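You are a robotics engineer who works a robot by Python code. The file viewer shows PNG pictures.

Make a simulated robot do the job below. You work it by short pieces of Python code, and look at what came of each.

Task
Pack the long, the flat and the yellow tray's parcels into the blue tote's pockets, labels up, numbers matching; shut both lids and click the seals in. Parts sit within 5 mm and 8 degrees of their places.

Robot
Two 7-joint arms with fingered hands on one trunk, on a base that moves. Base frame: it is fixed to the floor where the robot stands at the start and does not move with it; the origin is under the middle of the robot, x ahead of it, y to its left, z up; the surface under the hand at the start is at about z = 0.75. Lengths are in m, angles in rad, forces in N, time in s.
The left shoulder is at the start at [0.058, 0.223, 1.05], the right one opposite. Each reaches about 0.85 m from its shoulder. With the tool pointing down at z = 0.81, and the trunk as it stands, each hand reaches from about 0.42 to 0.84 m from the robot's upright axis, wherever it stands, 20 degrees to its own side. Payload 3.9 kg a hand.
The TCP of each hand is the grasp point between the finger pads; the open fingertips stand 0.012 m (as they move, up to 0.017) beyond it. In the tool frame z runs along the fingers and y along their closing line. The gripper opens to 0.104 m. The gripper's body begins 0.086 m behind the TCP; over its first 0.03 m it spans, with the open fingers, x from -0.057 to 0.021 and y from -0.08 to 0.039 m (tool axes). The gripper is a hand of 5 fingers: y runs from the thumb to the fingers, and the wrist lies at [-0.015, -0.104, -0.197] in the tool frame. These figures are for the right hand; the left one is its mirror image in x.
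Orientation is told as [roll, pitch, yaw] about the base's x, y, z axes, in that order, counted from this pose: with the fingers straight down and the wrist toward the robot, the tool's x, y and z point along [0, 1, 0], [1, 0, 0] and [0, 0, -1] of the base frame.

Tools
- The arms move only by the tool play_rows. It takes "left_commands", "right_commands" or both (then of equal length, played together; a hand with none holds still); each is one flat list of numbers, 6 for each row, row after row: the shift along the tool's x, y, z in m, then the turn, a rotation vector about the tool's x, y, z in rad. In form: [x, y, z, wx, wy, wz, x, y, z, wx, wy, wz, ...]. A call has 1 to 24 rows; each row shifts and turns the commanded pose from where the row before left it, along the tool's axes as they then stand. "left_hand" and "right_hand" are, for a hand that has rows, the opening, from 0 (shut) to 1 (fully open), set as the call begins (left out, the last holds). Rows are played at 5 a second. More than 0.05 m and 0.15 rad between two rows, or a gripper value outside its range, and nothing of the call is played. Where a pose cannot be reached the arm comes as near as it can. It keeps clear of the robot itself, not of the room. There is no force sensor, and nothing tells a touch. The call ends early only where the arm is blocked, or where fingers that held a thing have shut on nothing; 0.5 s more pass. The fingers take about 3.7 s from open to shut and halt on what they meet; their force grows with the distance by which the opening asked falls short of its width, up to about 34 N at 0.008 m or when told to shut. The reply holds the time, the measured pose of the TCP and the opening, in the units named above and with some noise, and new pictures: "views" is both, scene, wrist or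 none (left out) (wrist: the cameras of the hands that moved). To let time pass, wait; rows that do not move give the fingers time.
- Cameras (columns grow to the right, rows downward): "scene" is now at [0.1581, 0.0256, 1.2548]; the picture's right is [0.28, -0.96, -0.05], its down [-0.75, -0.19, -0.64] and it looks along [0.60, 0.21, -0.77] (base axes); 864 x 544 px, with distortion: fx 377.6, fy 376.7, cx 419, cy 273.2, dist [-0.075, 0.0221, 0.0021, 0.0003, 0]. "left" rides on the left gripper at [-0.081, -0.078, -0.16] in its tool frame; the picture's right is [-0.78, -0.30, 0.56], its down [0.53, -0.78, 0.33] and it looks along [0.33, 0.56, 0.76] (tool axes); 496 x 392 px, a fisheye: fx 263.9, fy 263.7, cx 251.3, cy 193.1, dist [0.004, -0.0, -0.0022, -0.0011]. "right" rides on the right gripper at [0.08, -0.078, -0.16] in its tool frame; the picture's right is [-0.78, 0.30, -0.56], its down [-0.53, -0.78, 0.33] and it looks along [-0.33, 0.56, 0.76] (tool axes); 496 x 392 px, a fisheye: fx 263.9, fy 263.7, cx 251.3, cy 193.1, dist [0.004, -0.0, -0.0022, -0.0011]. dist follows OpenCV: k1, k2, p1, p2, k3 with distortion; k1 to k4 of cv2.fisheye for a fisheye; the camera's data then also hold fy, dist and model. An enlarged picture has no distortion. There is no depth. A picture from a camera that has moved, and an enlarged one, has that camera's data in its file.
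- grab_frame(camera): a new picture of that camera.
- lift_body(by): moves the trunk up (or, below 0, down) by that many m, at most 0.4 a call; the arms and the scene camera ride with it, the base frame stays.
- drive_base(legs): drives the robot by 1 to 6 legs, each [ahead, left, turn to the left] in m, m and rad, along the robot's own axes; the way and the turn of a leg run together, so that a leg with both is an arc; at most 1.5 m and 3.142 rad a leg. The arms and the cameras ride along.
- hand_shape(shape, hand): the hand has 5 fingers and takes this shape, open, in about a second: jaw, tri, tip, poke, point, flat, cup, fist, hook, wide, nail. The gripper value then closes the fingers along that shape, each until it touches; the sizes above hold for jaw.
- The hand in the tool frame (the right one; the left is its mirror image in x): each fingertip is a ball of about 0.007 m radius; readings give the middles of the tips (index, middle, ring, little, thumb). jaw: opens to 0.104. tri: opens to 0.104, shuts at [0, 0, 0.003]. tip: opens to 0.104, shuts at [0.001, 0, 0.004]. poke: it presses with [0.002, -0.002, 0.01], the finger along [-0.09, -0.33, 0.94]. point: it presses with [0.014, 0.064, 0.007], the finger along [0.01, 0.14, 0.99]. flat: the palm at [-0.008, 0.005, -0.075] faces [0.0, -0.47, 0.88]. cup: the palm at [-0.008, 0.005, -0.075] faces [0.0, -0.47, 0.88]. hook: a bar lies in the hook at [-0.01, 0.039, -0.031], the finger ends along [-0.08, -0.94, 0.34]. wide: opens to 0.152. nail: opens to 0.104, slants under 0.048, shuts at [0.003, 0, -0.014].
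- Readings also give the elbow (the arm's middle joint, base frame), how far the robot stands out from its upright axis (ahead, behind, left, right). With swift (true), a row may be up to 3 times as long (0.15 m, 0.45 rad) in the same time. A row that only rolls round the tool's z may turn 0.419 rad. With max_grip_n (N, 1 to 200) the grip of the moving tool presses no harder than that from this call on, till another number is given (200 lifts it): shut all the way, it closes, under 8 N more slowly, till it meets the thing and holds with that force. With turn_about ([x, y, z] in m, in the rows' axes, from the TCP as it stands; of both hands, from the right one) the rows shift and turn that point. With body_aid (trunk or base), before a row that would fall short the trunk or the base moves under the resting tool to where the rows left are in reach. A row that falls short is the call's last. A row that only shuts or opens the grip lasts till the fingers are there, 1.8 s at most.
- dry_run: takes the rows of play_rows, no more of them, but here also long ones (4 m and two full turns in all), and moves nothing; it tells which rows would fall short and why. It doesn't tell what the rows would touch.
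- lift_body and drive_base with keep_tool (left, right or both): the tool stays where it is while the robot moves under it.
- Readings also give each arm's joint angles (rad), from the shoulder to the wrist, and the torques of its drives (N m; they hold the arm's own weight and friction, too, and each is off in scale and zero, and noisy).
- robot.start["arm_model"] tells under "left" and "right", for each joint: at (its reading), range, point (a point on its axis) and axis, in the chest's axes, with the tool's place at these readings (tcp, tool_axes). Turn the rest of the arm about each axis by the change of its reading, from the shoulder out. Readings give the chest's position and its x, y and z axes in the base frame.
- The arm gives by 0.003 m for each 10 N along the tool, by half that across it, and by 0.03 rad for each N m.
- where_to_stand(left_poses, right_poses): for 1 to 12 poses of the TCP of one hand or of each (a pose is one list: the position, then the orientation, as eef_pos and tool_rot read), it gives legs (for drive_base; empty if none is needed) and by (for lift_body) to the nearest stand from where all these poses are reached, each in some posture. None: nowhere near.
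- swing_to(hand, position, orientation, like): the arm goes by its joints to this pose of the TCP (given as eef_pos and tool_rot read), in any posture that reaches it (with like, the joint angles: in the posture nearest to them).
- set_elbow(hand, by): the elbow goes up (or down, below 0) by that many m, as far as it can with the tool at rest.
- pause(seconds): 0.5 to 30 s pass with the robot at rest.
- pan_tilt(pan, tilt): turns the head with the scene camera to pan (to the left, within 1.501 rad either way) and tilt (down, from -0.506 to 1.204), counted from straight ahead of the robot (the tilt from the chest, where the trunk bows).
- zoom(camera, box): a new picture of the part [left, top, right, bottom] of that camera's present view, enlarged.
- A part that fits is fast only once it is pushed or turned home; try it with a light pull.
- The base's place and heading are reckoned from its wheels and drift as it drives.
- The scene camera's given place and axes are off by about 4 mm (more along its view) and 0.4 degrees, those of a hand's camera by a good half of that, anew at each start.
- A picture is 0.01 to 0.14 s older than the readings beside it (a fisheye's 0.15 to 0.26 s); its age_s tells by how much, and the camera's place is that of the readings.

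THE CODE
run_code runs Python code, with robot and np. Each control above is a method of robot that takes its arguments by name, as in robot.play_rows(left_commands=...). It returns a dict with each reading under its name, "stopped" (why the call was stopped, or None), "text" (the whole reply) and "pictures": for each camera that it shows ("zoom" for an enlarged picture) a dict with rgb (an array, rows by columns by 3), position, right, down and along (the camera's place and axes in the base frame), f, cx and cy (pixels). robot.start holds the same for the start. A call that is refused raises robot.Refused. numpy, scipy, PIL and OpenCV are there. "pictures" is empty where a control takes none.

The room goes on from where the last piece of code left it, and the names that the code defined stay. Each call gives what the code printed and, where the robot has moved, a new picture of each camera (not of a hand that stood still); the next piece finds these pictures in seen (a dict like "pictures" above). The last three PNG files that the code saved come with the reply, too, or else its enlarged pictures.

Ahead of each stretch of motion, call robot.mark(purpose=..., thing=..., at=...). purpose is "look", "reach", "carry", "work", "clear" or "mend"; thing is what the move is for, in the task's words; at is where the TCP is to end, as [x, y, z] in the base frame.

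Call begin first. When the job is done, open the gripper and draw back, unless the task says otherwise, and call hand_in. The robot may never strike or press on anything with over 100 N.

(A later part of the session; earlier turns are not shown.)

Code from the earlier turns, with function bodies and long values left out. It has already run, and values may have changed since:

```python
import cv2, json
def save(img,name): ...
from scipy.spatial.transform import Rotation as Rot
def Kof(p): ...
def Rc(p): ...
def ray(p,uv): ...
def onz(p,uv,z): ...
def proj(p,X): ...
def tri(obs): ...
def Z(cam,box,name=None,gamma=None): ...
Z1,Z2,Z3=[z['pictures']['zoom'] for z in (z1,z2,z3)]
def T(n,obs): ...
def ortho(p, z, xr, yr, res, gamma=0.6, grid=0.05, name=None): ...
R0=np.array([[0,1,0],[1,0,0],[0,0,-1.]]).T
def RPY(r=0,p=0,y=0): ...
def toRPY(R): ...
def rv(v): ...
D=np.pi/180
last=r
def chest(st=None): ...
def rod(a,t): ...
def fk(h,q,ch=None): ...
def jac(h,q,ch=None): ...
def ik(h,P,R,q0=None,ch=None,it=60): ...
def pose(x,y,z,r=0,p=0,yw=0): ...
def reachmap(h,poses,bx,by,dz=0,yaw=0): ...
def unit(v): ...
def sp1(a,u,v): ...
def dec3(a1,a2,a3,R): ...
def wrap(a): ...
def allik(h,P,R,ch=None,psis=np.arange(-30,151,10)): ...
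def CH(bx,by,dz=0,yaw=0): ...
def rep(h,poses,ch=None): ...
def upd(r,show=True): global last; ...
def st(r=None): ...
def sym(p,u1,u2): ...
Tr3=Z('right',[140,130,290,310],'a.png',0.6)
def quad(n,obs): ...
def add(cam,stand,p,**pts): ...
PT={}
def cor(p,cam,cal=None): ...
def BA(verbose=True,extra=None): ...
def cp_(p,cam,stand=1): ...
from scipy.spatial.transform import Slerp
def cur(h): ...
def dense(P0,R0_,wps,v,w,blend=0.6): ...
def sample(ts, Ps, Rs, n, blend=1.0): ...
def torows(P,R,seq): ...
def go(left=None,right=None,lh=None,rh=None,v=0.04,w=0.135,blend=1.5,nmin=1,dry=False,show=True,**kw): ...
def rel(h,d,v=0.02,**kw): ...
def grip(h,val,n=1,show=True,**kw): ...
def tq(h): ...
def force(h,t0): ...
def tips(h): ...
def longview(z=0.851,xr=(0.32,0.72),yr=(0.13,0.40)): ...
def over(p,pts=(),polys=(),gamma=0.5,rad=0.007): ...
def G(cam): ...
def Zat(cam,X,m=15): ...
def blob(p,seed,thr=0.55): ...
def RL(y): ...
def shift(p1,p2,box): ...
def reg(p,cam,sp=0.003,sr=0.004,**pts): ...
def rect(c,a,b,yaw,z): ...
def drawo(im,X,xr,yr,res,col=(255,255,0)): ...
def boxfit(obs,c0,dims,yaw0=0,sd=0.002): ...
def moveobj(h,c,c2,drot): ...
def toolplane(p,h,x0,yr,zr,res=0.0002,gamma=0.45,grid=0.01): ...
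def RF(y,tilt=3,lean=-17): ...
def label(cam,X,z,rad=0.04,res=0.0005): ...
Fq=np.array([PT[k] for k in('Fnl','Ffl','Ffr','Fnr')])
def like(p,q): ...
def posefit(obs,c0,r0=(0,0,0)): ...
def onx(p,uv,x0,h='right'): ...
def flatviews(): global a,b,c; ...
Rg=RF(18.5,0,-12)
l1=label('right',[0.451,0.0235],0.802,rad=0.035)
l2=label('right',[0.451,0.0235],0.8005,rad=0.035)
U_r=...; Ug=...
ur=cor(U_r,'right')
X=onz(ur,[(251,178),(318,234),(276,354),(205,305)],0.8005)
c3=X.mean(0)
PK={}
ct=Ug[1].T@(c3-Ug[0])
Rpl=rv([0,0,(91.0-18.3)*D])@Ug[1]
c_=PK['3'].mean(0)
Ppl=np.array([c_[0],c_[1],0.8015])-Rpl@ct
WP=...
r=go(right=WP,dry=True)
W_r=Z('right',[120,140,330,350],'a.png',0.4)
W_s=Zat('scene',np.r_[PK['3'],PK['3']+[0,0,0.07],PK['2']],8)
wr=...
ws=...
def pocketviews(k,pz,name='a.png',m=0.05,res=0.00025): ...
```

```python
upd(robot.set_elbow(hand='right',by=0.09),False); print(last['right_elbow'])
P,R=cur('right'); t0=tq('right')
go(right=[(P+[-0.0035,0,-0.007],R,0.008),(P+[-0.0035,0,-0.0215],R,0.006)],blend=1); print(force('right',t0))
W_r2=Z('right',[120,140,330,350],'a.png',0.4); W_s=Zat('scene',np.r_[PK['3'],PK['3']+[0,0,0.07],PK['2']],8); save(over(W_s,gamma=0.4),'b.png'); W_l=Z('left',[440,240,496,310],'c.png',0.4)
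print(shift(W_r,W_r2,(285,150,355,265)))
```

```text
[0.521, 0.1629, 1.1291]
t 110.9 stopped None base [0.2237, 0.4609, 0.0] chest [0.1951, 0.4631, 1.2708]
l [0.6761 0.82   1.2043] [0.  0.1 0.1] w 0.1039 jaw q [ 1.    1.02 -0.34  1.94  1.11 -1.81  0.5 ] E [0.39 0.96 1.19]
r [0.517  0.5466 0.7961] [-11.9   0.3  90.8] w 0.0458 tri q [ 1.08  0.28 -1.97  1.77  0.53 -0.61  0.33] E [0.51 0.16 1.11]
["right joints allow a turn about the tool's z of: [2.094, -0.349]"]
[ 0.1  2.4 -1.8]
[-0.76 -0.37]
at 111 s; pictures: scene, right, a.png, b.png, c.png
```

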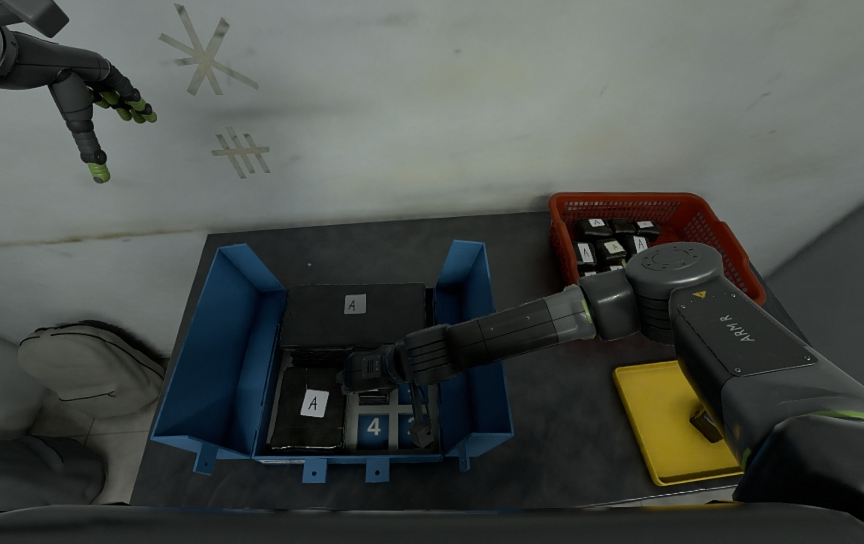

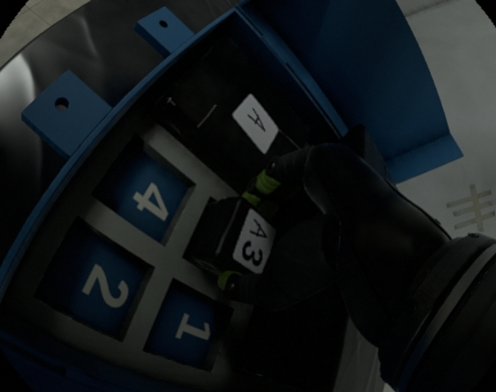

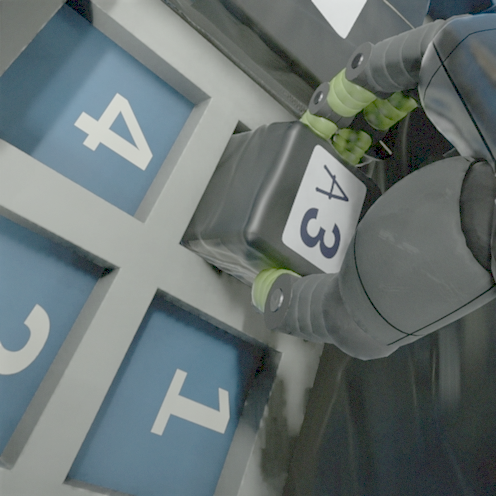

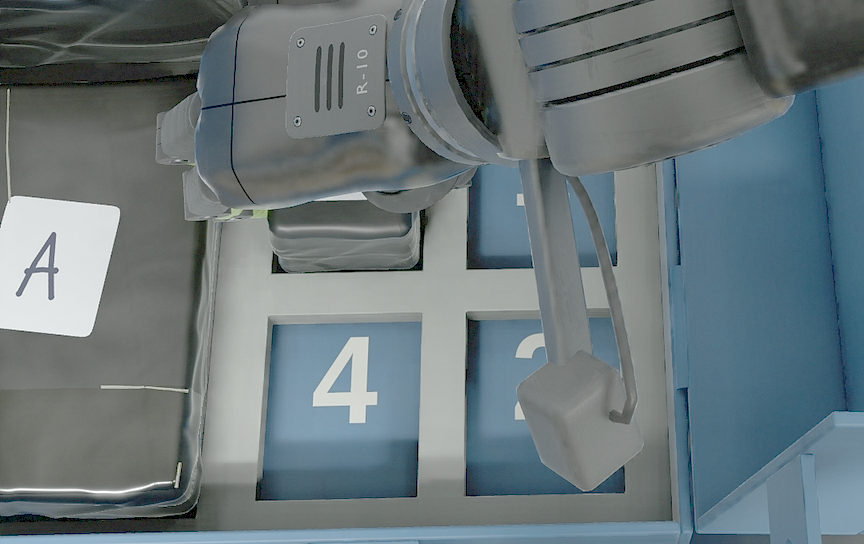

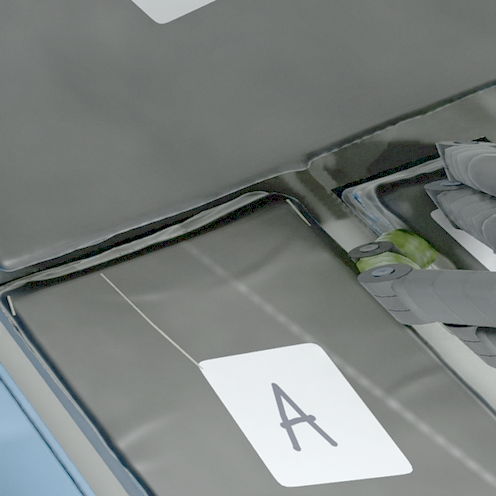

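```python
robot.mark(purpose='clear',thing='parcel 3',at=[0.57,0.46,1.04])
grip('right',0.57,show=False)
P,R=cur('right')
go(right=[(P+[-0.002,0,0.035],R,0.015),(P+[0,0,0.12],R),([0.55,0.51,1.02],RF(85,0,-8)),([0.59,0.40,1.04],RF(70,0,-5))],blend=2)
cpos,cR=chest(); ch=(cpos+[-0.134,-0.16,0],cR)
def RLp(lean=16,tilt=5): return rv([-lean*D,0,0])@rv([0,-tilt*D,0])@R0
rep('left',[([0.5207,0.4733,0.795],RLp()),([0.4438,0.472,0.795],RLp()),([0.4427,0.544,0.795],RLp(0)),([0.48,0.48,1.03],RLp())],ch)
rep('right',[pose(.448,-.08,.79,yw=y) for y in(124,-56,34)]+[pose(.44,-.159,.79,yw=y) for y in(13,103)]+[pose(.53,-.157,.79,yw=y) for y in(107,-73,17)],ch)
for H in([0.48,0.25,1.10],[0.50,0.22,1.12],[0.45,0.22,1.08]):
    Rh=rv([-90*D,0,0])
    rep('left',[(H,Rh@RLp()),(H,Rh@RLp(0))],ch); rep('right',[(H,rv([90*D,0,0])@R0),(H,rv([90*D,0,0])@RPY(0,0,90*D))],ch)
```

```text
t 115.4 stopped None base [0.2237, 0.4609, 0.0] chest [0.1949, 0.4631, 1.2696]
l [0.676  0.8197 1.2046] [0.  0.1 0.1] w 0.1039 jaw q [ 1.    1.02 -0.34  1.93  1.11 -1.81  0.5 ] E [0.39 0.96 1.19]
r [0.5905 0.3997 1.0398] [-5.  -0.3 70.4] w 0.0593 tri q [ 1.67  0.82 -1.81  2.19  1.32 -0.77  0.22] E [0.47 0.01 1.29]
["right joints allow a turn about the tool's z of: [2.443, -3.316]"]
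l [0.52 0.47 0.8 ] [-16.  -5.   1.] d=0.42 | br-1 psi -30..130(17) best 30 mg0.72 w[ 0.3 -0.9  0.5] Ez0.96| br1 psi 10..40(4) best 20 mg0.02 w[-2.8  0.9 -2.8] Ez0.95
l [0.44 0.47 0.8 ] [-16.  -5.   1.] d=0.37 | br-1 psi -20..130(16) best 10 mg0.51 w[ 0.3 -0.9  0.2] Ez0.95| br1 psi -20..130(4) best -10 mg0.03 w[-2.8  1.   2.9] Ez0.95
l [0.44 0.54 0.8 ] [ 0. -5.  0.] d=0.37 | br-1 psi -20..130(16) best 10 mg0.48 w[ 0.1 -1.   0. ] Ez0.95
l [0.48 0.48 1.03] [-16.  -5.   1.] d=0.27 | br-1 psi -20..140(18) best 0 mg0.12 w[ 0.3 -1.9  0.2] Ez0.95| br1 psi 10..130(14) best 20 mg0.12 w[-2.7  1.7 -2.6] Ez0.97
r [ 0.45 -0.08  0.79] [  0.   0. 124.] d=0.56 | br-1 psi 40..140(11) best 110 mg0.70 w[ 2.1 -1.3 -2.3] Ez1.16| br1 psi 40..140(11) best 110 mg0.70 w[-1.   1.3  0.9] Ez1.16
r [ 0.45 -0.08  0.79] [  0.   0. -56.] d=0.41 | br-1 psi -30..130(17) best 100 mg0.64 w[ 0.3 -1.4  2.1] Ez1.14| br1 psi -30..130(10) best -10 mg0.19 w[ 2.7  1.2 -2.6] Ez0.94
r [ 0.45 -0.08  0.79] [ 0.  0. 34.] d=0.45 | br-1 psi -30..130(17) best 50 mg0.85 w[ 1.1 -1.1 -0.8] Ez1.01| br1 psi -20..130(16) best 40 mg0.72 w[-2.1  1.2  2.3] Ez0.99
r [ 0.44 -0.16  0.79] [ 0.  0. 13.] d=0.46 | br-1 psi -30..140(18) best 40 mg0.89 w[ 0.9 -1.1 -0.7] Ez0.99| br1 psi -20..140(14) best 30 mg0.56 w[-2.3  1.2  2.4] Ez0.97
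r [ 0.44 -0.16  0.79] [  0.   0. 103.] d=0.58 | br-1 psi 20..140(13) best 100 mg0.64 w[ 2.1 -1.4 -2.2] Ez1.14| br1 psi 20..150(14) best 120 mg0.77 w[-0.7  1.2  0.9] Ez1.18
r [ 0.53 -0.16  0.79] [  0.   0. 107.] d=0.65 
r [ 0.53 -0.16  0.79] [  0.   0. -73.] d=0.50 | br-1 psi -30..140(18) best 110 mg0.75 w[ 0.7 -1.2  2.2] Ez1.17| br1 psi -30..140(13) best 120 mg0.47 w[-2.4  1.1 -0.8] Ez1.20
r [ 0.53 -0.16  0.79] [ 0.  0. 17.] d=0.52 | br-1 psi -30..140(18) best 70 mg1.19 w[ 1.2 -0.7 -0.5] Ez1.07| br1 psi -20..140(17) best 30 mg0.58 w[-2.3  1.1  2.4] Ez0.99
l [0.48 0.25 1.1 ] [-106.    1.    5.] d=0.36 | br-1 psi -30..130(17) best 10 mg0.47 w[ 1.2 -0.3  0.7] Ez0.94| br1 psi -30..130(16) best 10 mg0.47 w[-1.9  0.3 -2.4] Ez0.94
l [0.48 0.25 1.1 ] [-90.   0.   5.] d=0.33 | br-1 psi -20..130(15) best 0 mg0.34 w[ 0.8 -0.7  0.9] Ez0.94| br1 psi -20..130(14) best 0 mg0.34 w[-2.3  0.7 -2.2] Ez0.94
r [0.48 0.25 1.1 ] [90.  0.  0.] d=0.33 | br-1 psi -20..120(15) best 0 mg0.36 w[ 1.3 -1.1  0.6] Ez0.94| br1 psi -20..120(15) best 0 mg0.36 w[-1.9  1.1 -2.5] Ez0.94
code65:12: UserWarning: Gimbal lock detected. Setting third angle to zero since it is not possible to uniquely determine all angles.
  rep('left',[(H,Rh@RLp()),(H,Rh@RLp(0))],ch); rep('right',[(H,rv([90*D,0,0])@R0),(H,rv([90*D,0,0])@RPY(0,0,90*D))],ch)
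r [0.48 0.25 1.1 ] [ 90. -90.   0.] d=0.48 | br-1 psi -30..130(14) best 10 mg0.51 w[ 2.3 -1.4 -1.5] Ez0.96| br1 psi -30..130(17) best 60 mg0.84 w[0.  1.2 1.1] Ez1.04
l [0.5  0.22 1.12] [-106.    1.    5.] d=0.38 | br-1 psi -20..130(15) best 20 mg0.52 w[ 0.6 -0.2  1.5] Ez0.96| br1 psi -20..130(15) best 50 mg0.52 w[2.1 0.4 0.2] Ez1.02
l [0.5  0.22 1.12] [-90.   0.   5.] d=0.35 | br-1 psi -20..130(14) best 10 mg0.40 w[ 0.6 -0.7  1.2] Ez0.95| br1 psi -20..130(14) best 90 mg0.40 w[2.5 0.8 0.3] Ez1.18
r [0.5  0.22 1.12] [90.  0.  0.] d=0.34 | br-1 psi -30..150(18) best 0 mg0.40 w[ 1.3 -1.2  0.7] Ez0.94| br1 psi -30..150(18) best 0 mg0.40 w[-1.9  1.2 -2.5] Ez0.94
r [0.5  0.22 1.12] [ 90. -90.   0.] d=0.49 | br-1 psi -30..130(14) best 10 mg0.50 w[ 2.4 -1.4 -1.4] Ez0.97| br1 psi -30..130(17) best 60 mg0.80 w[0.  1.2 1.2] Ez1.05
l [0.45 0.22 1.08] [-106.    1.    5.] d=0.37 | br-1 psi -30..130(16) best 10 mg0.48 w[ 1.2 -0.2  0.7] Ez0.95| br1 psi -30..130(16) best 10 mg0.48 w[-2.   0.2 -2.4] Ez0.95
l [0.45 0.22 1.08] [-90.   0.   5.] d=0.33 | br-1 psi -30..130(16) best 0 mg0.34 w[ 0.7 -0.6  1. ] Ez0.94| br1 psi -30..130(15) best 0 mg0.34 w[-2.5  0.6 -2.2] Ez0.94
r [0.45 0.22 1.08] [90.  0.  0.] d=0.33 | br-1 psi -20..120(15) best 0 mg0.33 w[ 1.4 -1.2  0.5] Ez0.94| br1 psi -20..120(14) best 0 mg0.33 w[-1.8  1.2 -2.6] Ez0.94
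r [0.45 0.22 1.08] [ 90. -90.   0.] d=0.47 | br-1 psi -30..130(13) best 10 mg0.51 w[ 2.4 -1.5 -1.4] Ez0.95| br1 psi -30..130(17) best 60 mg0.77 w[-0.1  1.2  1.1] Ez1.03
at 115 s; pictures: scene, right
```

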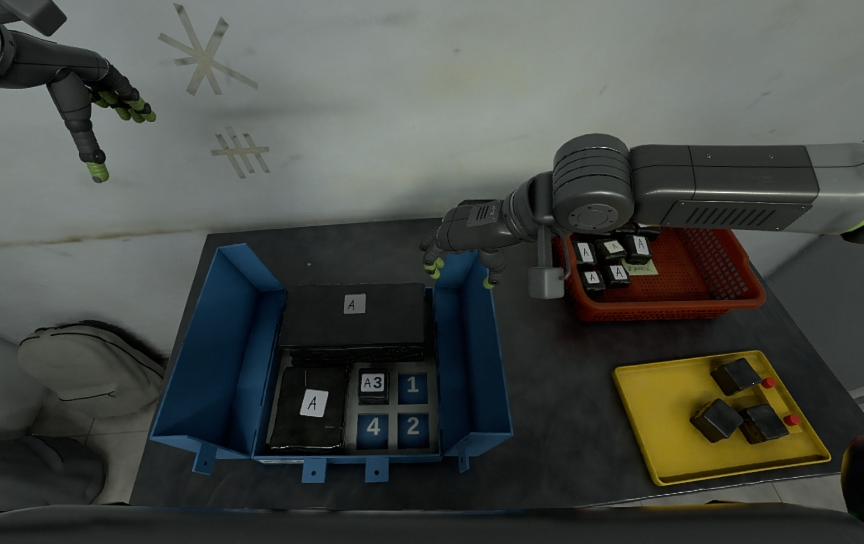

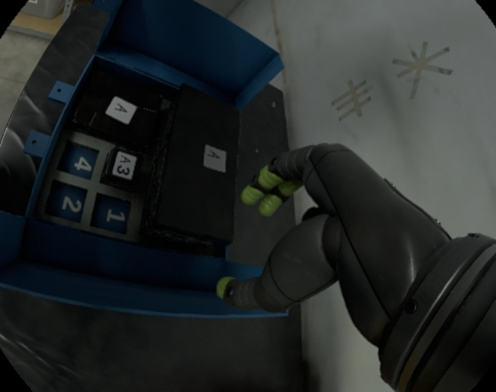

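```python
import warnings; warnings.filterwarnings('ignore')
TrayS1=Z('scene',[680,345,815,450])
robot.mark(purpose='reach',thing="yellow tray's parcel",at=[0.448,-0.08,0.79])
upd(robot.drive_base(legs=[[-0.145,-0.15,0]]))
def score(h,P,R):
    o,d=allik(h,P,R,None,np.arange(10,81,10)); o=[x for x in o if x['br']==-1]
    if not o: return -1,None
    b=max(o,key=lambda x:min(x['mg'],abs(x['q'][5]))); return min(b['mg'],abs(b['q'][5])),b
res=[]
for H in([0.48,0.25,1.08],[0.50,0.20,1.08],[0.52,0.28,1.12],[0.52,0.22,1.04]):
  for rl in(45,60,75,90):
    for yw in(-20,0,20):
        Rh=rv([0,0,yw*D])@rv([-rl*D,0,0]); Rf=Rh@rv([np.pi,0,0])
        s=[score('left',H,Rh@RLp())[0],score('left',H,Rh@RLp(0))[0],score('right',H,Rf@R0)[0],score('right',H,Rf@RPY(0,0,90*D))[0],score('right',H,Rf@RPY(0,0,-90*D))[0]]
        res.append((min(s[:3]),H,rl,yw,np.round(s,2)))
for x in sorted(res,key=lambda x:-x[0])[:14]: print(x[1:])
A3=Z('scene',[140,200,400,400],'a.png',0.45); TrayS2=Z('scene',[490,270,690,390],'b.png',0.5)
```

```text
t 117.5 stopped None base [0.0809, 0.3131, 0.004] chest [0.0514, 0.316, 1.2704]
l [0.5317 0.6732 1.206 ] [ 0.1 -0.1 -0.1] w 0.1039 jaw q [ 1.    1.02 -0.34  1.94  1.11 -1.81  0.5 ] E [0.25 0.81 1.19]
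r [0.4465 0.2523 1.0399] [-5.  -0.3 70.4] w 0.0593 tri q [ 1.67  0.82 -1.81  2.19  1.32 -0.77  0.22] E [ 0.33 -0.13  1.29]
([0.52, 0.22, 1.04], 60, -20, array([0.67, 0.7 , 0.79, 0.21, 0.71]))
([0.52, 0.22, 1.04], 45, -20, array([ 0.7 ,  0.64,  0.86, -1.  ,  0.78]))
([0.5, 0.2, 1.08], 60, -20, array([0.66, 0.6 , 0.6 , 0.33, 0.57]))
([0.5, 0.2, 1.08], 45, -20, array([0.6 , 0.57, 0.76, 0.15, 0.71]))
([0.52, 0.22, 1.04], 75, -20, array([0.56, 0.67, 0.62, 0.32, 0.59]))
([0.52, 0.28, 1.12], 60, -20, array([0.62, 0.56, 0.57, 0.31, 0.52]))
([0.52, 0.28, 1.12], 45, -20, array([0.56, 0.52, 0.74, 0.25, 0.64]))
([0.52, 0.22, 1.04], 60, 0, array([0.58, 0.51, 0.52, 0.05, 0.71]))
([0.52, 0.22, 1.04], 45, 0, array([ 0.51,  0.5 ,  0.65, -1.  ,  0.59]))
([0.5, 0.2, 1.08], 90, 0, array([0.63, 0.48, 0.53, 0.41, 0.68]))
([0.52, 0.22, 1.04], 90, 20, array([0.47, 0.48, 0.82, 0.05, 0.67]))
([0.5, 0.2, 1.08], 75, 0, array([0.47, 0.47, 0.64, 0.25, 0.76]))
([0.48, 0.25, 1.08], 60, -20, array([0.55, 0.47, 0.56, 0.23, 0.47]))
([0.52, 0.22, 1.04], 90, -20, array([0.55, 0.57, 0.46, 0.49, 0.52]))
at 118 s; pictures: scene, right, left, a.png, b.png
```

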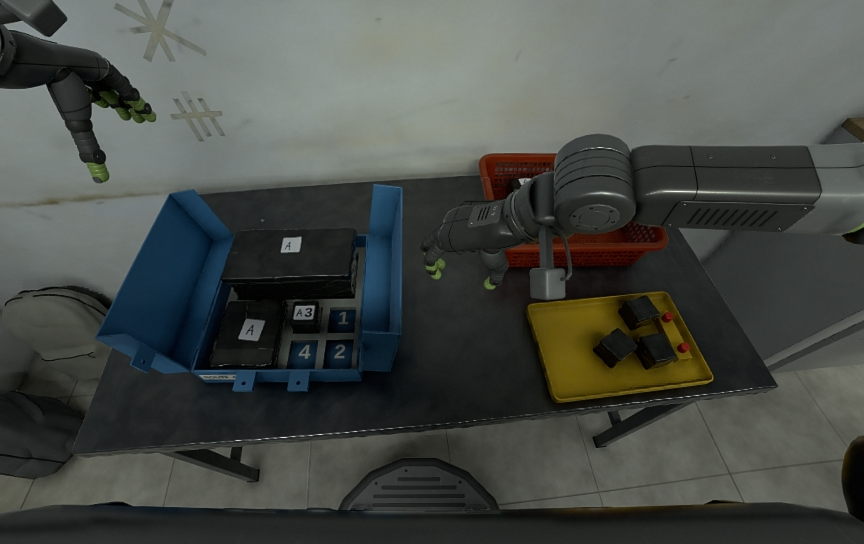

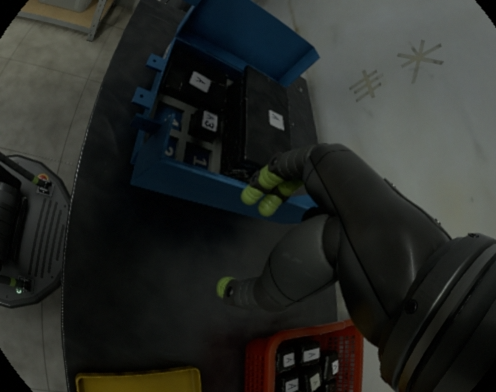

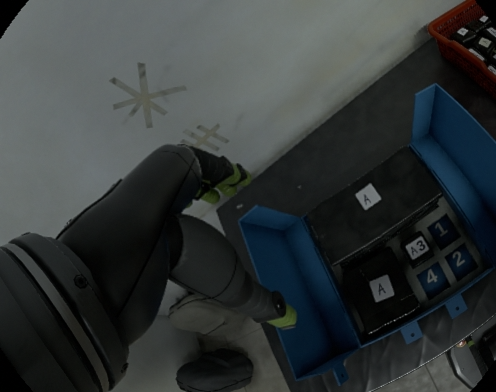

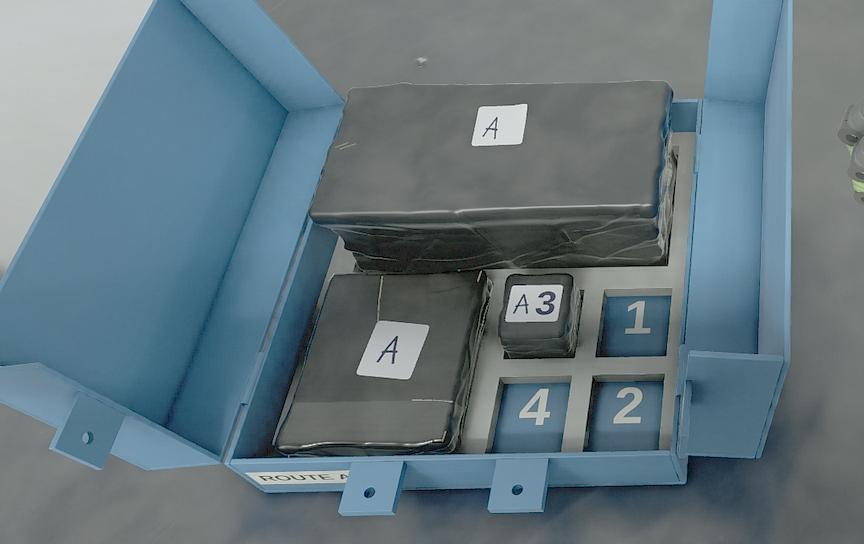

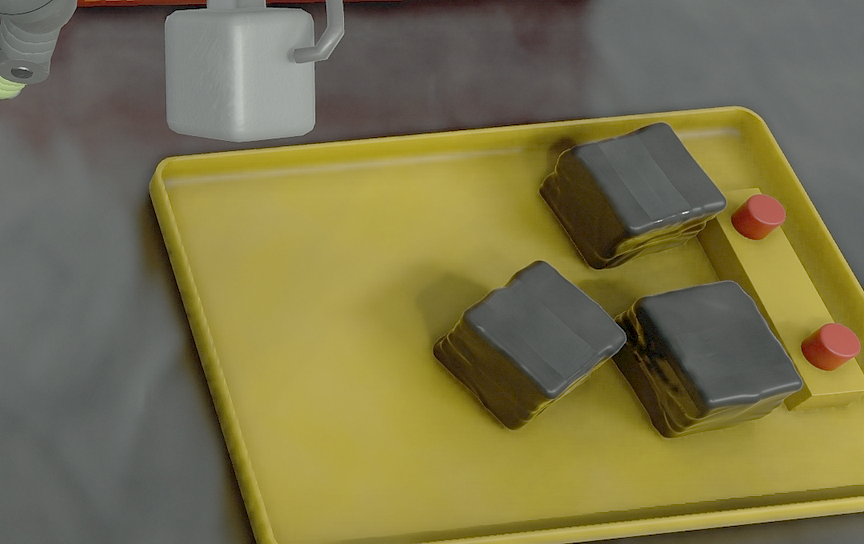

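```python
U=dict(h1=(369,493),h2=(517,490),p4fl=(500,377),p4fr=(571,376),p2fl=(593,375),p2fr=(664,373),p1nl=(595,357),p1nr=(667,356),p1fl=(604,289),p1fr=(671,288))
q=cor(A3,'scene'); dX=np.array([onz(q,u,PT[k][2])-PT[k] for k,u in U.items()]); print(dX.mean(0),dX.std(0))
q=cor(TrayS2,'scene'); print(onz(q,(765,209),0.789)-PT['sF'],onz(q,(838,340),0.789)-PT['sN'])
SM=dict(B=([0.448,-0.080],-56),C=([0.440,-0.159],13),D=([0.530,-0.157],-73))
xr3,yr3=(0.39,0.59),(-0.25,-0.02)
ims=[]
for p in(cor(TrayS2,'scene'),cp_(Z2,'scene',0),cp_(Tr3,'right',0)):
    im=ortho(p,0.7995,xr3,yr3,0.0005,gamma=0.5,grid=0.02)
    for c_,y in SM.values(): drawo(im,rect(c_,0.056,0.05,y,0),xr3,yr3,0.0005)
    ims.append(im)
save(np.hstack(ims),'a.png')
Lz=Z('left',[335,195,496,345],'b.png',0.45)
```

```text
[0.002  0.0042 0.    ] [0.0005 0.0005 0.    ]
[0.0026 0.0056 0.0012] [0.0023 0.0059 0.0004]
at 118 s; pictures: a.png, b.png
```

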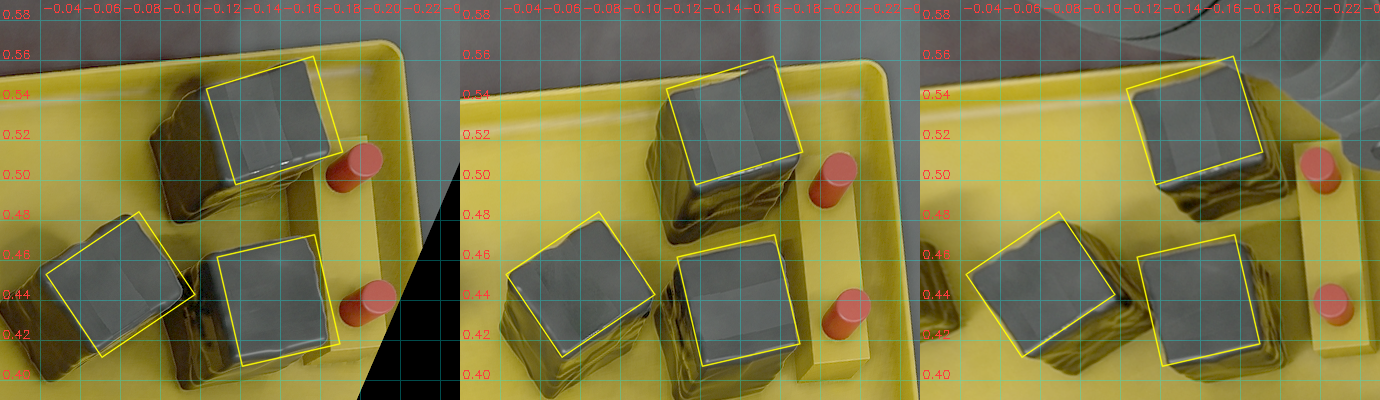

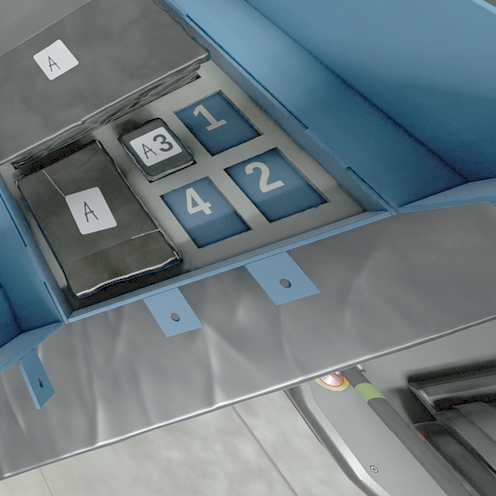

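```python
sh=np.array([0.002,0.0042,0])
for k in PT: PT[k]=PT[k]+sh
for k in PK: PK[k]=PK[k]+sh
Fq=Fq+sh
SM=dict(B=([0.4495,-0.075],-56),C=([0.442,-0.154],12.5),D=([0.531,-0.152],-73))
upd(robot.hand_shape(shape='tip',hand='left'),False); print(last['left_fingertips'])
def trayview(k,z=0.7995):
    c_,y=SM[k]; xr=(c_[0]-0.06,c_[0]+0.06); yr=(c_[1]-0.06,c_[1]+0.06)
    p=Z('right',[130,150,330,350],'b.png',0.45)
    save(drawo(ortho(cor(p,'right'),z,xr,yr,0.0002,gamma=0.45,grid=0.01),rect(c_,0.054,0.048,y,0),xr,yr,0.0002),'c.png'); return p
c_,y=SM['C']; Rg=RPY(0,0,y*D)
robot.mark(purpose='reach',thing="yellow tray's parcel",at=[*c_,0.792])
go(right=[([0.46,0.0,0.97],RPY(0,0,30*D)),([c_[0],c_[1]+0.005,0.87],Rg),([*c_,0.818],Rg,0.018)],rh=0.68,blend=2)
trayview('C'); print(tips('right'))
```

```text
[[-0.0003, 0.0578, 0.003], [0.0088, -0.0042, -0.0456], [0.0252, -0.0066, -0.0532], [0.0357, -0.0091, -0.0562], [0.0001, -0.0595, 0.0016]]
t 123.0 stopped None base [0.0809, 0.3131, 0.004] chest [0.0508, 0.3158, 1.2697]
l [0.5318 0.6733 1.2057] [0.1 0.1 0.1] w 0.0974 tip q [ 1.01  1.02 -0.34  1.93  1.11 -1.81  0.5 ] E [0.25 0.81 1.19]
r [ 0.4435 -0.1561  0.8186] [ 0.2 -0.1 12.8] w 0.0706 tri q [ 1.25  1.44 -2.1   1.64  1.12 -0.1   0.36] E [ 0.15 -0.23  1.24]
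["right joints allow a turn about the tool's z of: [0.0, 0.0]"]
[[ 0.4824 -0.1384  0.8146]
 [ 0.4858 -0.1558  0.8148]
 [ 0.4416 -0.1817  0.873 ]
 [ 0.4433 -0.1928  0.8808]
 [ 0.4013 -0.1661  0.8155]]
at 123 s; pictures: scene, right, left, b.png, c.png
```

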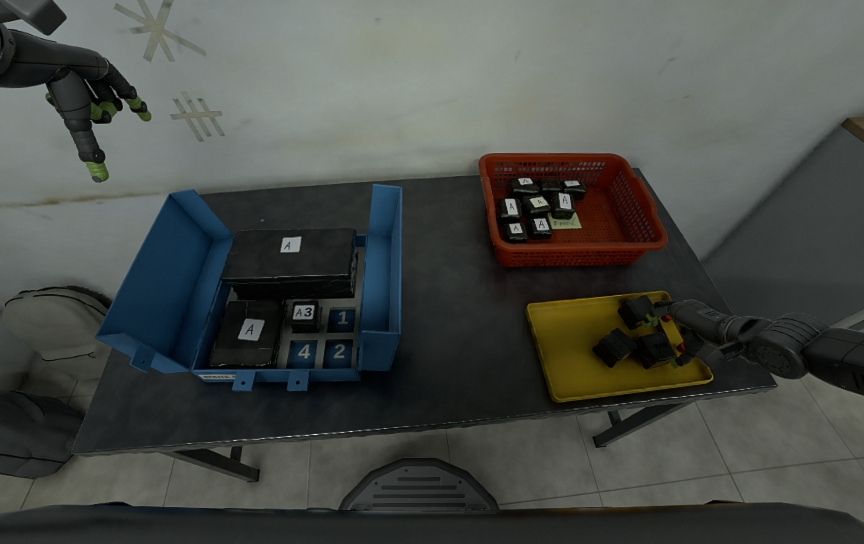

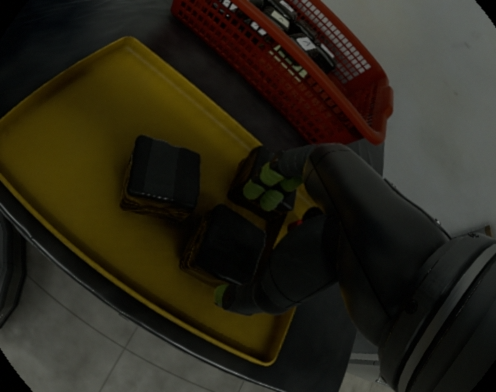

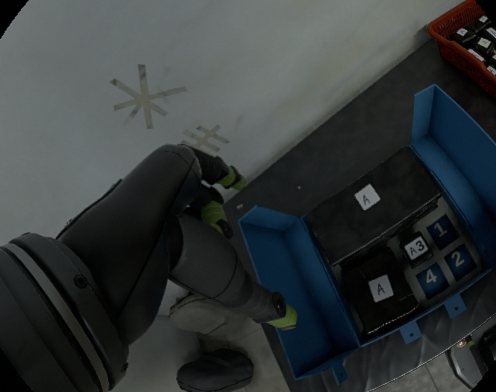

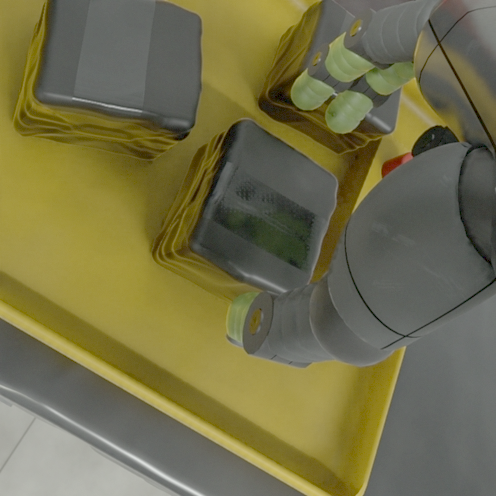

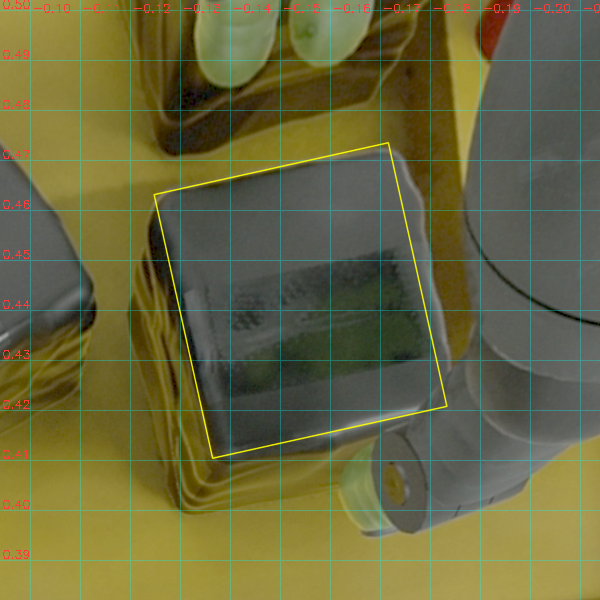

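```python
upd(robot.set_elbow(hand='right',by=-0.2))
def patch(c_,z=0.7995,m=0.04):
    return ortho(cor(G('right'),'right'),z,(c_[0]-m,c_[0]+m),(c_[1]-m,c_[1]+m),0.001,gamma=0.5,grid=0)
def dark_at(c_,y):
    # share of the expected top face that is not tray-yellow
    p=cor(G('right'),'right'); X=np.array([[*c_,0.7995]+rv([0,0,y*D])@[a,b,0] for a in np.linspace(-.02,.02,5) for b in np.linspace(-.016,.016,5)])
    u=np.round(proj(p,X)).astype(int); col=cv2.blur(p['rgb'].astype(float),(3,3))[u[:,1],u[:,0]]; return ((col[:,0]-col[:,2])<18).mean()
def pick(k,z=0.7915):
    global Ug,U_r
    c_,y=SM[k]; go(right=[([*c_,z],RPY(0,0,y*D),0.011)],show=False); f=dark_at(c_,y); print(f,last['right_eef_pos'])
    if abs(last['right_eef_pos'][2]-z)>0.003 or f<0.9: print('NOT CLOSED'); return False
    grip('right',0.35,n=2,max_grip_n=12); Ug=cur('right'); U_r=trayview(k); return last['right_gripper_width']>0.045
SM['C']=([0.441,-0.154],12.5)
print(pick('C'))
H=np.array([0.52,0.20,1.05]); Rh=rv([0,0,-20*D])@rv([-60*D,0,0]); Rf=Rh@rv([np.pi,0,0]); nrm=Rh[:,2]
def handWP(lean=16):
    P,R=cur('right'); Rr=Rf@R0; Pr=H-nrm*0.0135
    mid=Slerp([0,1],Rot.from_matrix([R,Rr]))
    return dict(right=[(P+[0,0,0.06],R,0.02),([0.49,-0.03,0.97],mid(0.45).as_matrix()),(Pr,Rr)],left=[(H+nrm*0.10,Rh@RLp(lean))])
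go(**handWP(),dry=True)
```

```text
t 128.4 stopped None base [0.0809, 0.3131, 0.004] chest [0.0504, 0.3161, 1.2701]
l [0.5315 0.6735 1.2058] [ 0.1 -0.1  0.1] w 0.0974 tip q [ 1.01  1.02 -0.34  1.93  1.11 -1.81  0.5 ] E [0.25 0.81 1.19]
r [ 0.443  -0.1556  0.8187] [ 0.2 -0.1 12.8] w 0.0706 tri q [-0.33  1.    0.06  1.64  1.18 -0.7  -0.3 ] E [ 0.05 -0.19  1.1 ]
['right hand out of reach, approached as far as the arm can: row 1']
1.0 [0.4417, -0.1533, 0.7908]
t 131.1 stopped None base [0.0809, 0.3131, 0.004] chest [0.0505, 0.316, 1.2701]
l [0.5315 0.6735 1.2058] [ 0.1 -0.1  0.1] w 0.0974 tip q [ 1.01  1.02 -0.34  1.93  1.11 -1.81  0.5 ] E [0.25 0.81 1.19]
r [ 0.4418 -0.1534  0.791 ] [-0.2  0.  12.3] w 0.0518 tri q [-0.29  0.96  0.    1.58  1.15 -0.66 -0.32] E [ 0.05 -0.18  1.08]
["right joints allow a turn about the tool's z of: [4.189, -2.793]"]
[[ 0.0086  0.033   0.0036]
 [-0.0093  0.0327  0.004 ]
 [-0.0248 -0.0071 -0.0622]
 [-0.036  -0.0071 -0.0668]
 [-0.0001 -0.0349  0.0032]]
True
DRY 21 every row is in reach
left fingertips at the last pose, as now bent (base frame): [[0.604, 0.264, 1.101], [0.557, 0.329, 1.103], [0.557, 0.341, 1.089], [0.559, 0.35, 1.08], [0.49, 0.296, 1.099]]
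right fingertips at the last pose, as now bent (base frame): [[0.545, 0.177, 1.053], [0.549, 0.185, 1.037], [0.495, 0.15, 0.989], [0.494, 0.152, 0.977], [0.482, 0.204, 1.044]]
at 132 s; pictures: scene, right, b.png, c.png
```

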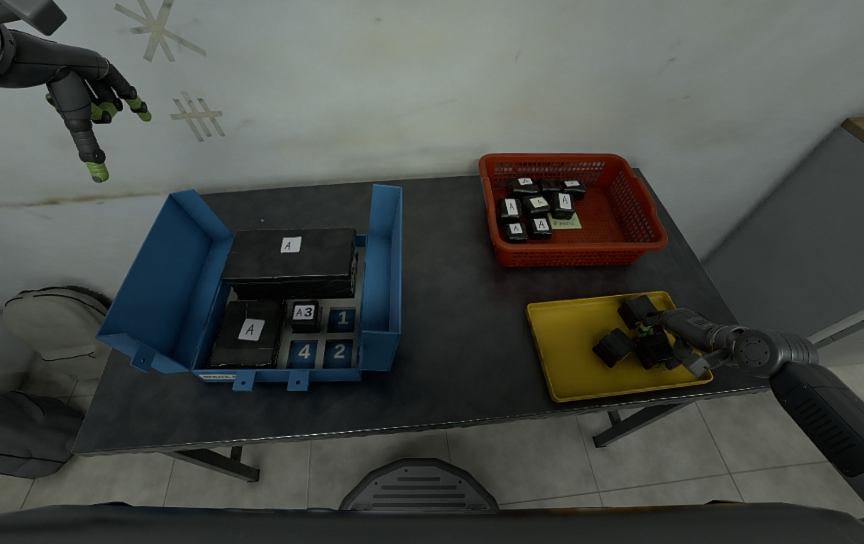

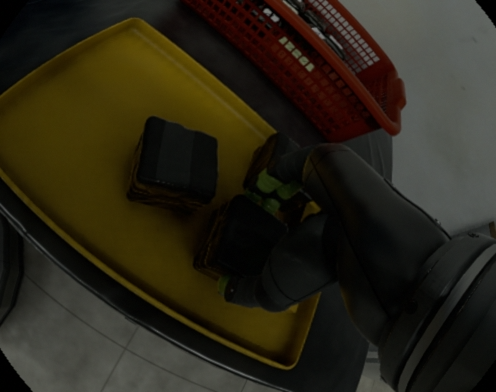

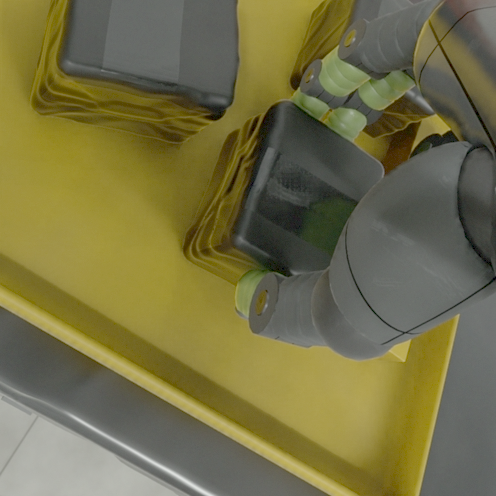

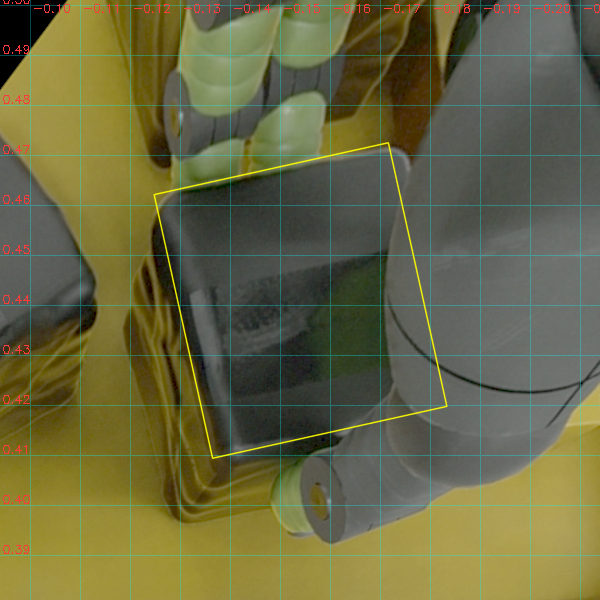

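```python
robot.mark(purpose='carry',thing="yellow tray's parcel",at=(H-nrm*0.0135).tolist())
go(**handWP(),lh=0.72,blend=2)
def hoviews():
    global X_s,X_l,X_r
    bx=H+np.array([[a,b,c] for a in(-.045,.045) for b in(-.03,.03) for c in(-.03,.03)])@Rh.T
    X_s=Zat('scene',bx,4); X_l=Zat('left',bx,4); X_r=Z('right',[130,150,330,350])
    save(over(X_s,gamma=0.5),'a.png'); save(np.hstack([over(X_l,gamma=0.5),over(X_r,gamma=0.5)]),'b.png')
hoviews()
```

```text
t 137.0 stopped None base [0.0809, 0.3131, 0.004] chest [0.0516, 0.316, 1.2708]
l [0.5495 0.2818 1.1012] [-75.8  -0.9 -15.4] w 0.076 tip q [ 0.5   0.29 -0.41  1.76  1.34 -0.94  0.69] E [0.26 0.63 1.  ]
r [0.5149 0.1904 1.0445] [119.8   0.1 -20. ] w 0.0518 tri q [-0.16  0.03  0.04  1.76  2.28 -0.65 -0.22] E [0.06 0.08 0.94]
["left joints allow a turn about the tool's z of: [2.269, -2.967]", "right joints allow a turn about the tool's z of: [3.491, -0.175]"]
at 137 s; pictures: scene, right, left, a.png, b.png
```

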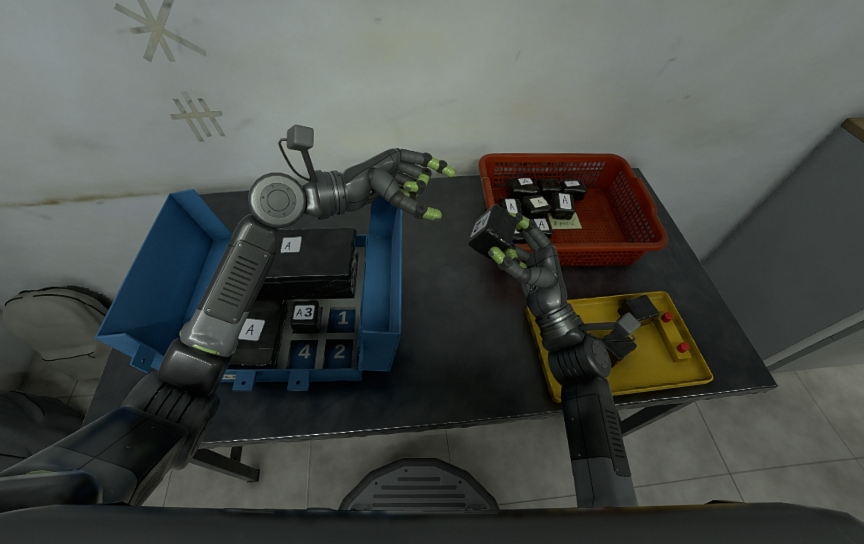

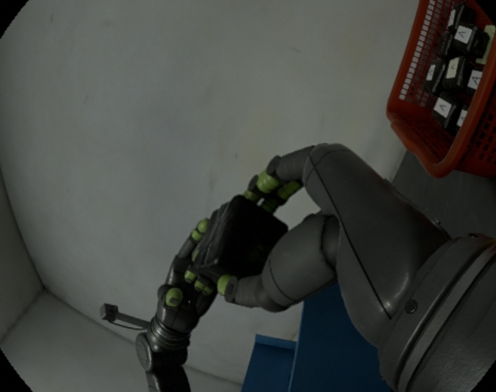

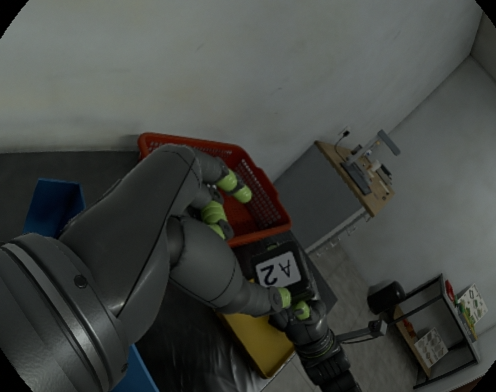

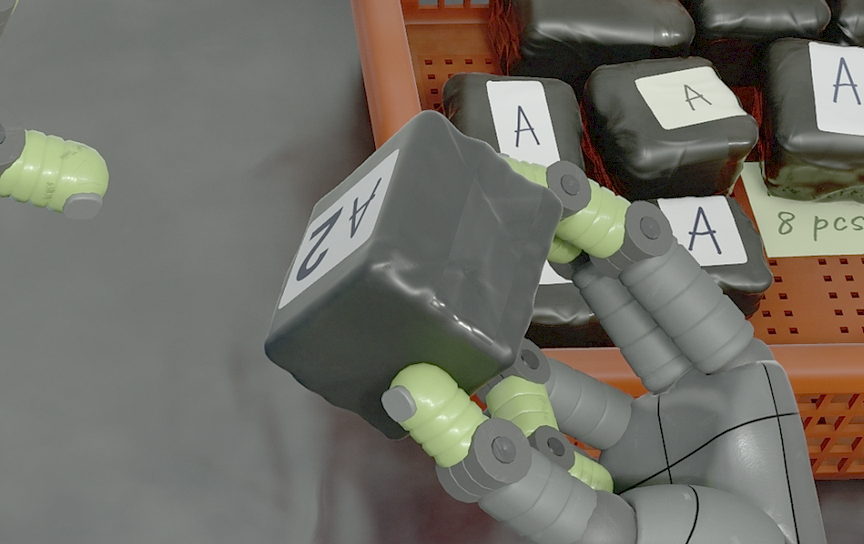

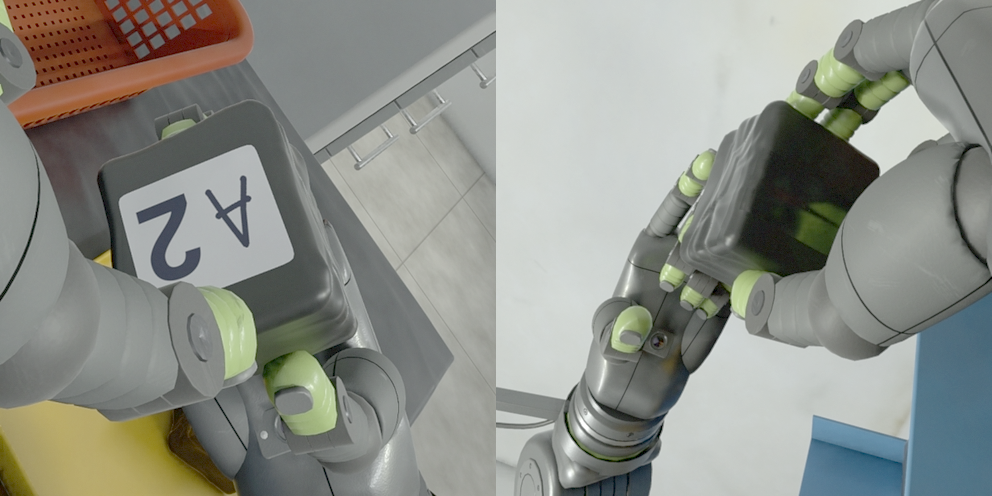

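```python
def lab_ortho(p,c,R,m=0.04,res=0.0002,gamma=0.5):
    q=dict(p); q['position']=R.T@(p['position']-c)
    for k in('right','down','along'): q[k]=R.T@p[k]
    return drawo(ortho(q,0,(-m,m),(-m,m),res,gamma=gamma,grid=0.01),rect([0,0],0.031,0.040,0,0),(-m,m),(-m,m),res)
xs,xl=cor(X_s,'scene'),cor(X_l,'left')
X=np.array([T('c',[(xs,a),(xl,b)]) for a,b in[((399,148),(254,143)),((370,238),(296,257)),((311,222),(118,199))]])
print(((X[1]+X[2])/2-H)@Rh,(X-H)@Rh)
P,R=cur('right'); cl=P+R@[0,-0.001,0.0355]; print((cl-H)@Rh)
save(np.hstack([lab_ortho(q,H+nrm*0.022,Rh) for q in(xl,xs)]),'a.png')
```

```text
c [0.538  0.2098 1.0744] [0.0005 0.0005]
c [0.5086 0.2199 1.0738] [0.0004 0.0004]
c [0.545  0.2269 1.0393] [0.0003 0.0003]
[-0.0016  0.0065  0.0244] [[ 0.0136 -0.0134  0.0255]
 [-0.0175 -0.0132  0.0247]
 [ 0.0143  0.0262  0.024 ]]
[-0.0025 -0.0005  0.0234]
at 137 s; pictures: a.png
```

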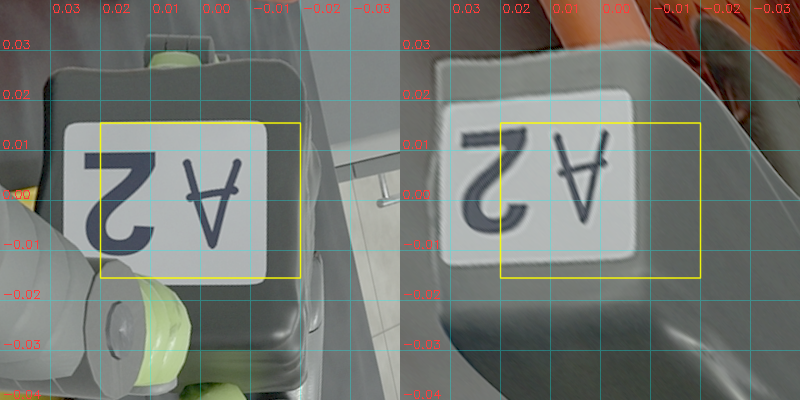

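```python
cl=H+Rh@[-0.0016,0.0055,0.0244]; RLg=Rh@RLp(16,1)
robot.mark(purpose='reach',thing='parcel 2',at=(cl-nrm*0.005).tolist())
go(left=[(cl+nrm*0.02,RLg,0.018)])
hoviews(); xl=cor(X_l,'left'); xs=cor(X_s,'scene')
save(over(xs,np.r_[tips('left')[[0,4]],tips('right')[[0,4]]]),'a.png')
save(np.hstack([over(xl,tips('left')[[0,4]]),over(cor(X_r,'right'),tips('left')[[0,4]])]),'b.png')
save(np.hstack([lab_ortho(q,cl,Rh) for q in(xl,xs)]),'c.png')
```

```text
t 138.4 stopped None base [0.0809, 0.3131, 0.004] chest [0.0515, 0.3158, 1.2708]
l [0.5317 0.2391 1.0659] [-76.2  -0.5 -18.9] w 0.076 tip q [ 0.46  0.22 -0.49  1.7   1.34 -0.9   0.6 ] E [0.25 0.6  0.99]
r [0.5148 0.1902 1.0444] [119.8   0.1 -20. ] w 0.0512 tri q [-0.16  0.03  0.04  1.76  2.28 -0.65 -0.22] E [0.06 0.08 0.94]
["left joints allow a turn about the tool's z of: [2.094, -2.793]"]
at 138 s; pictures: scene, left, a.png, b.png, c.png
```

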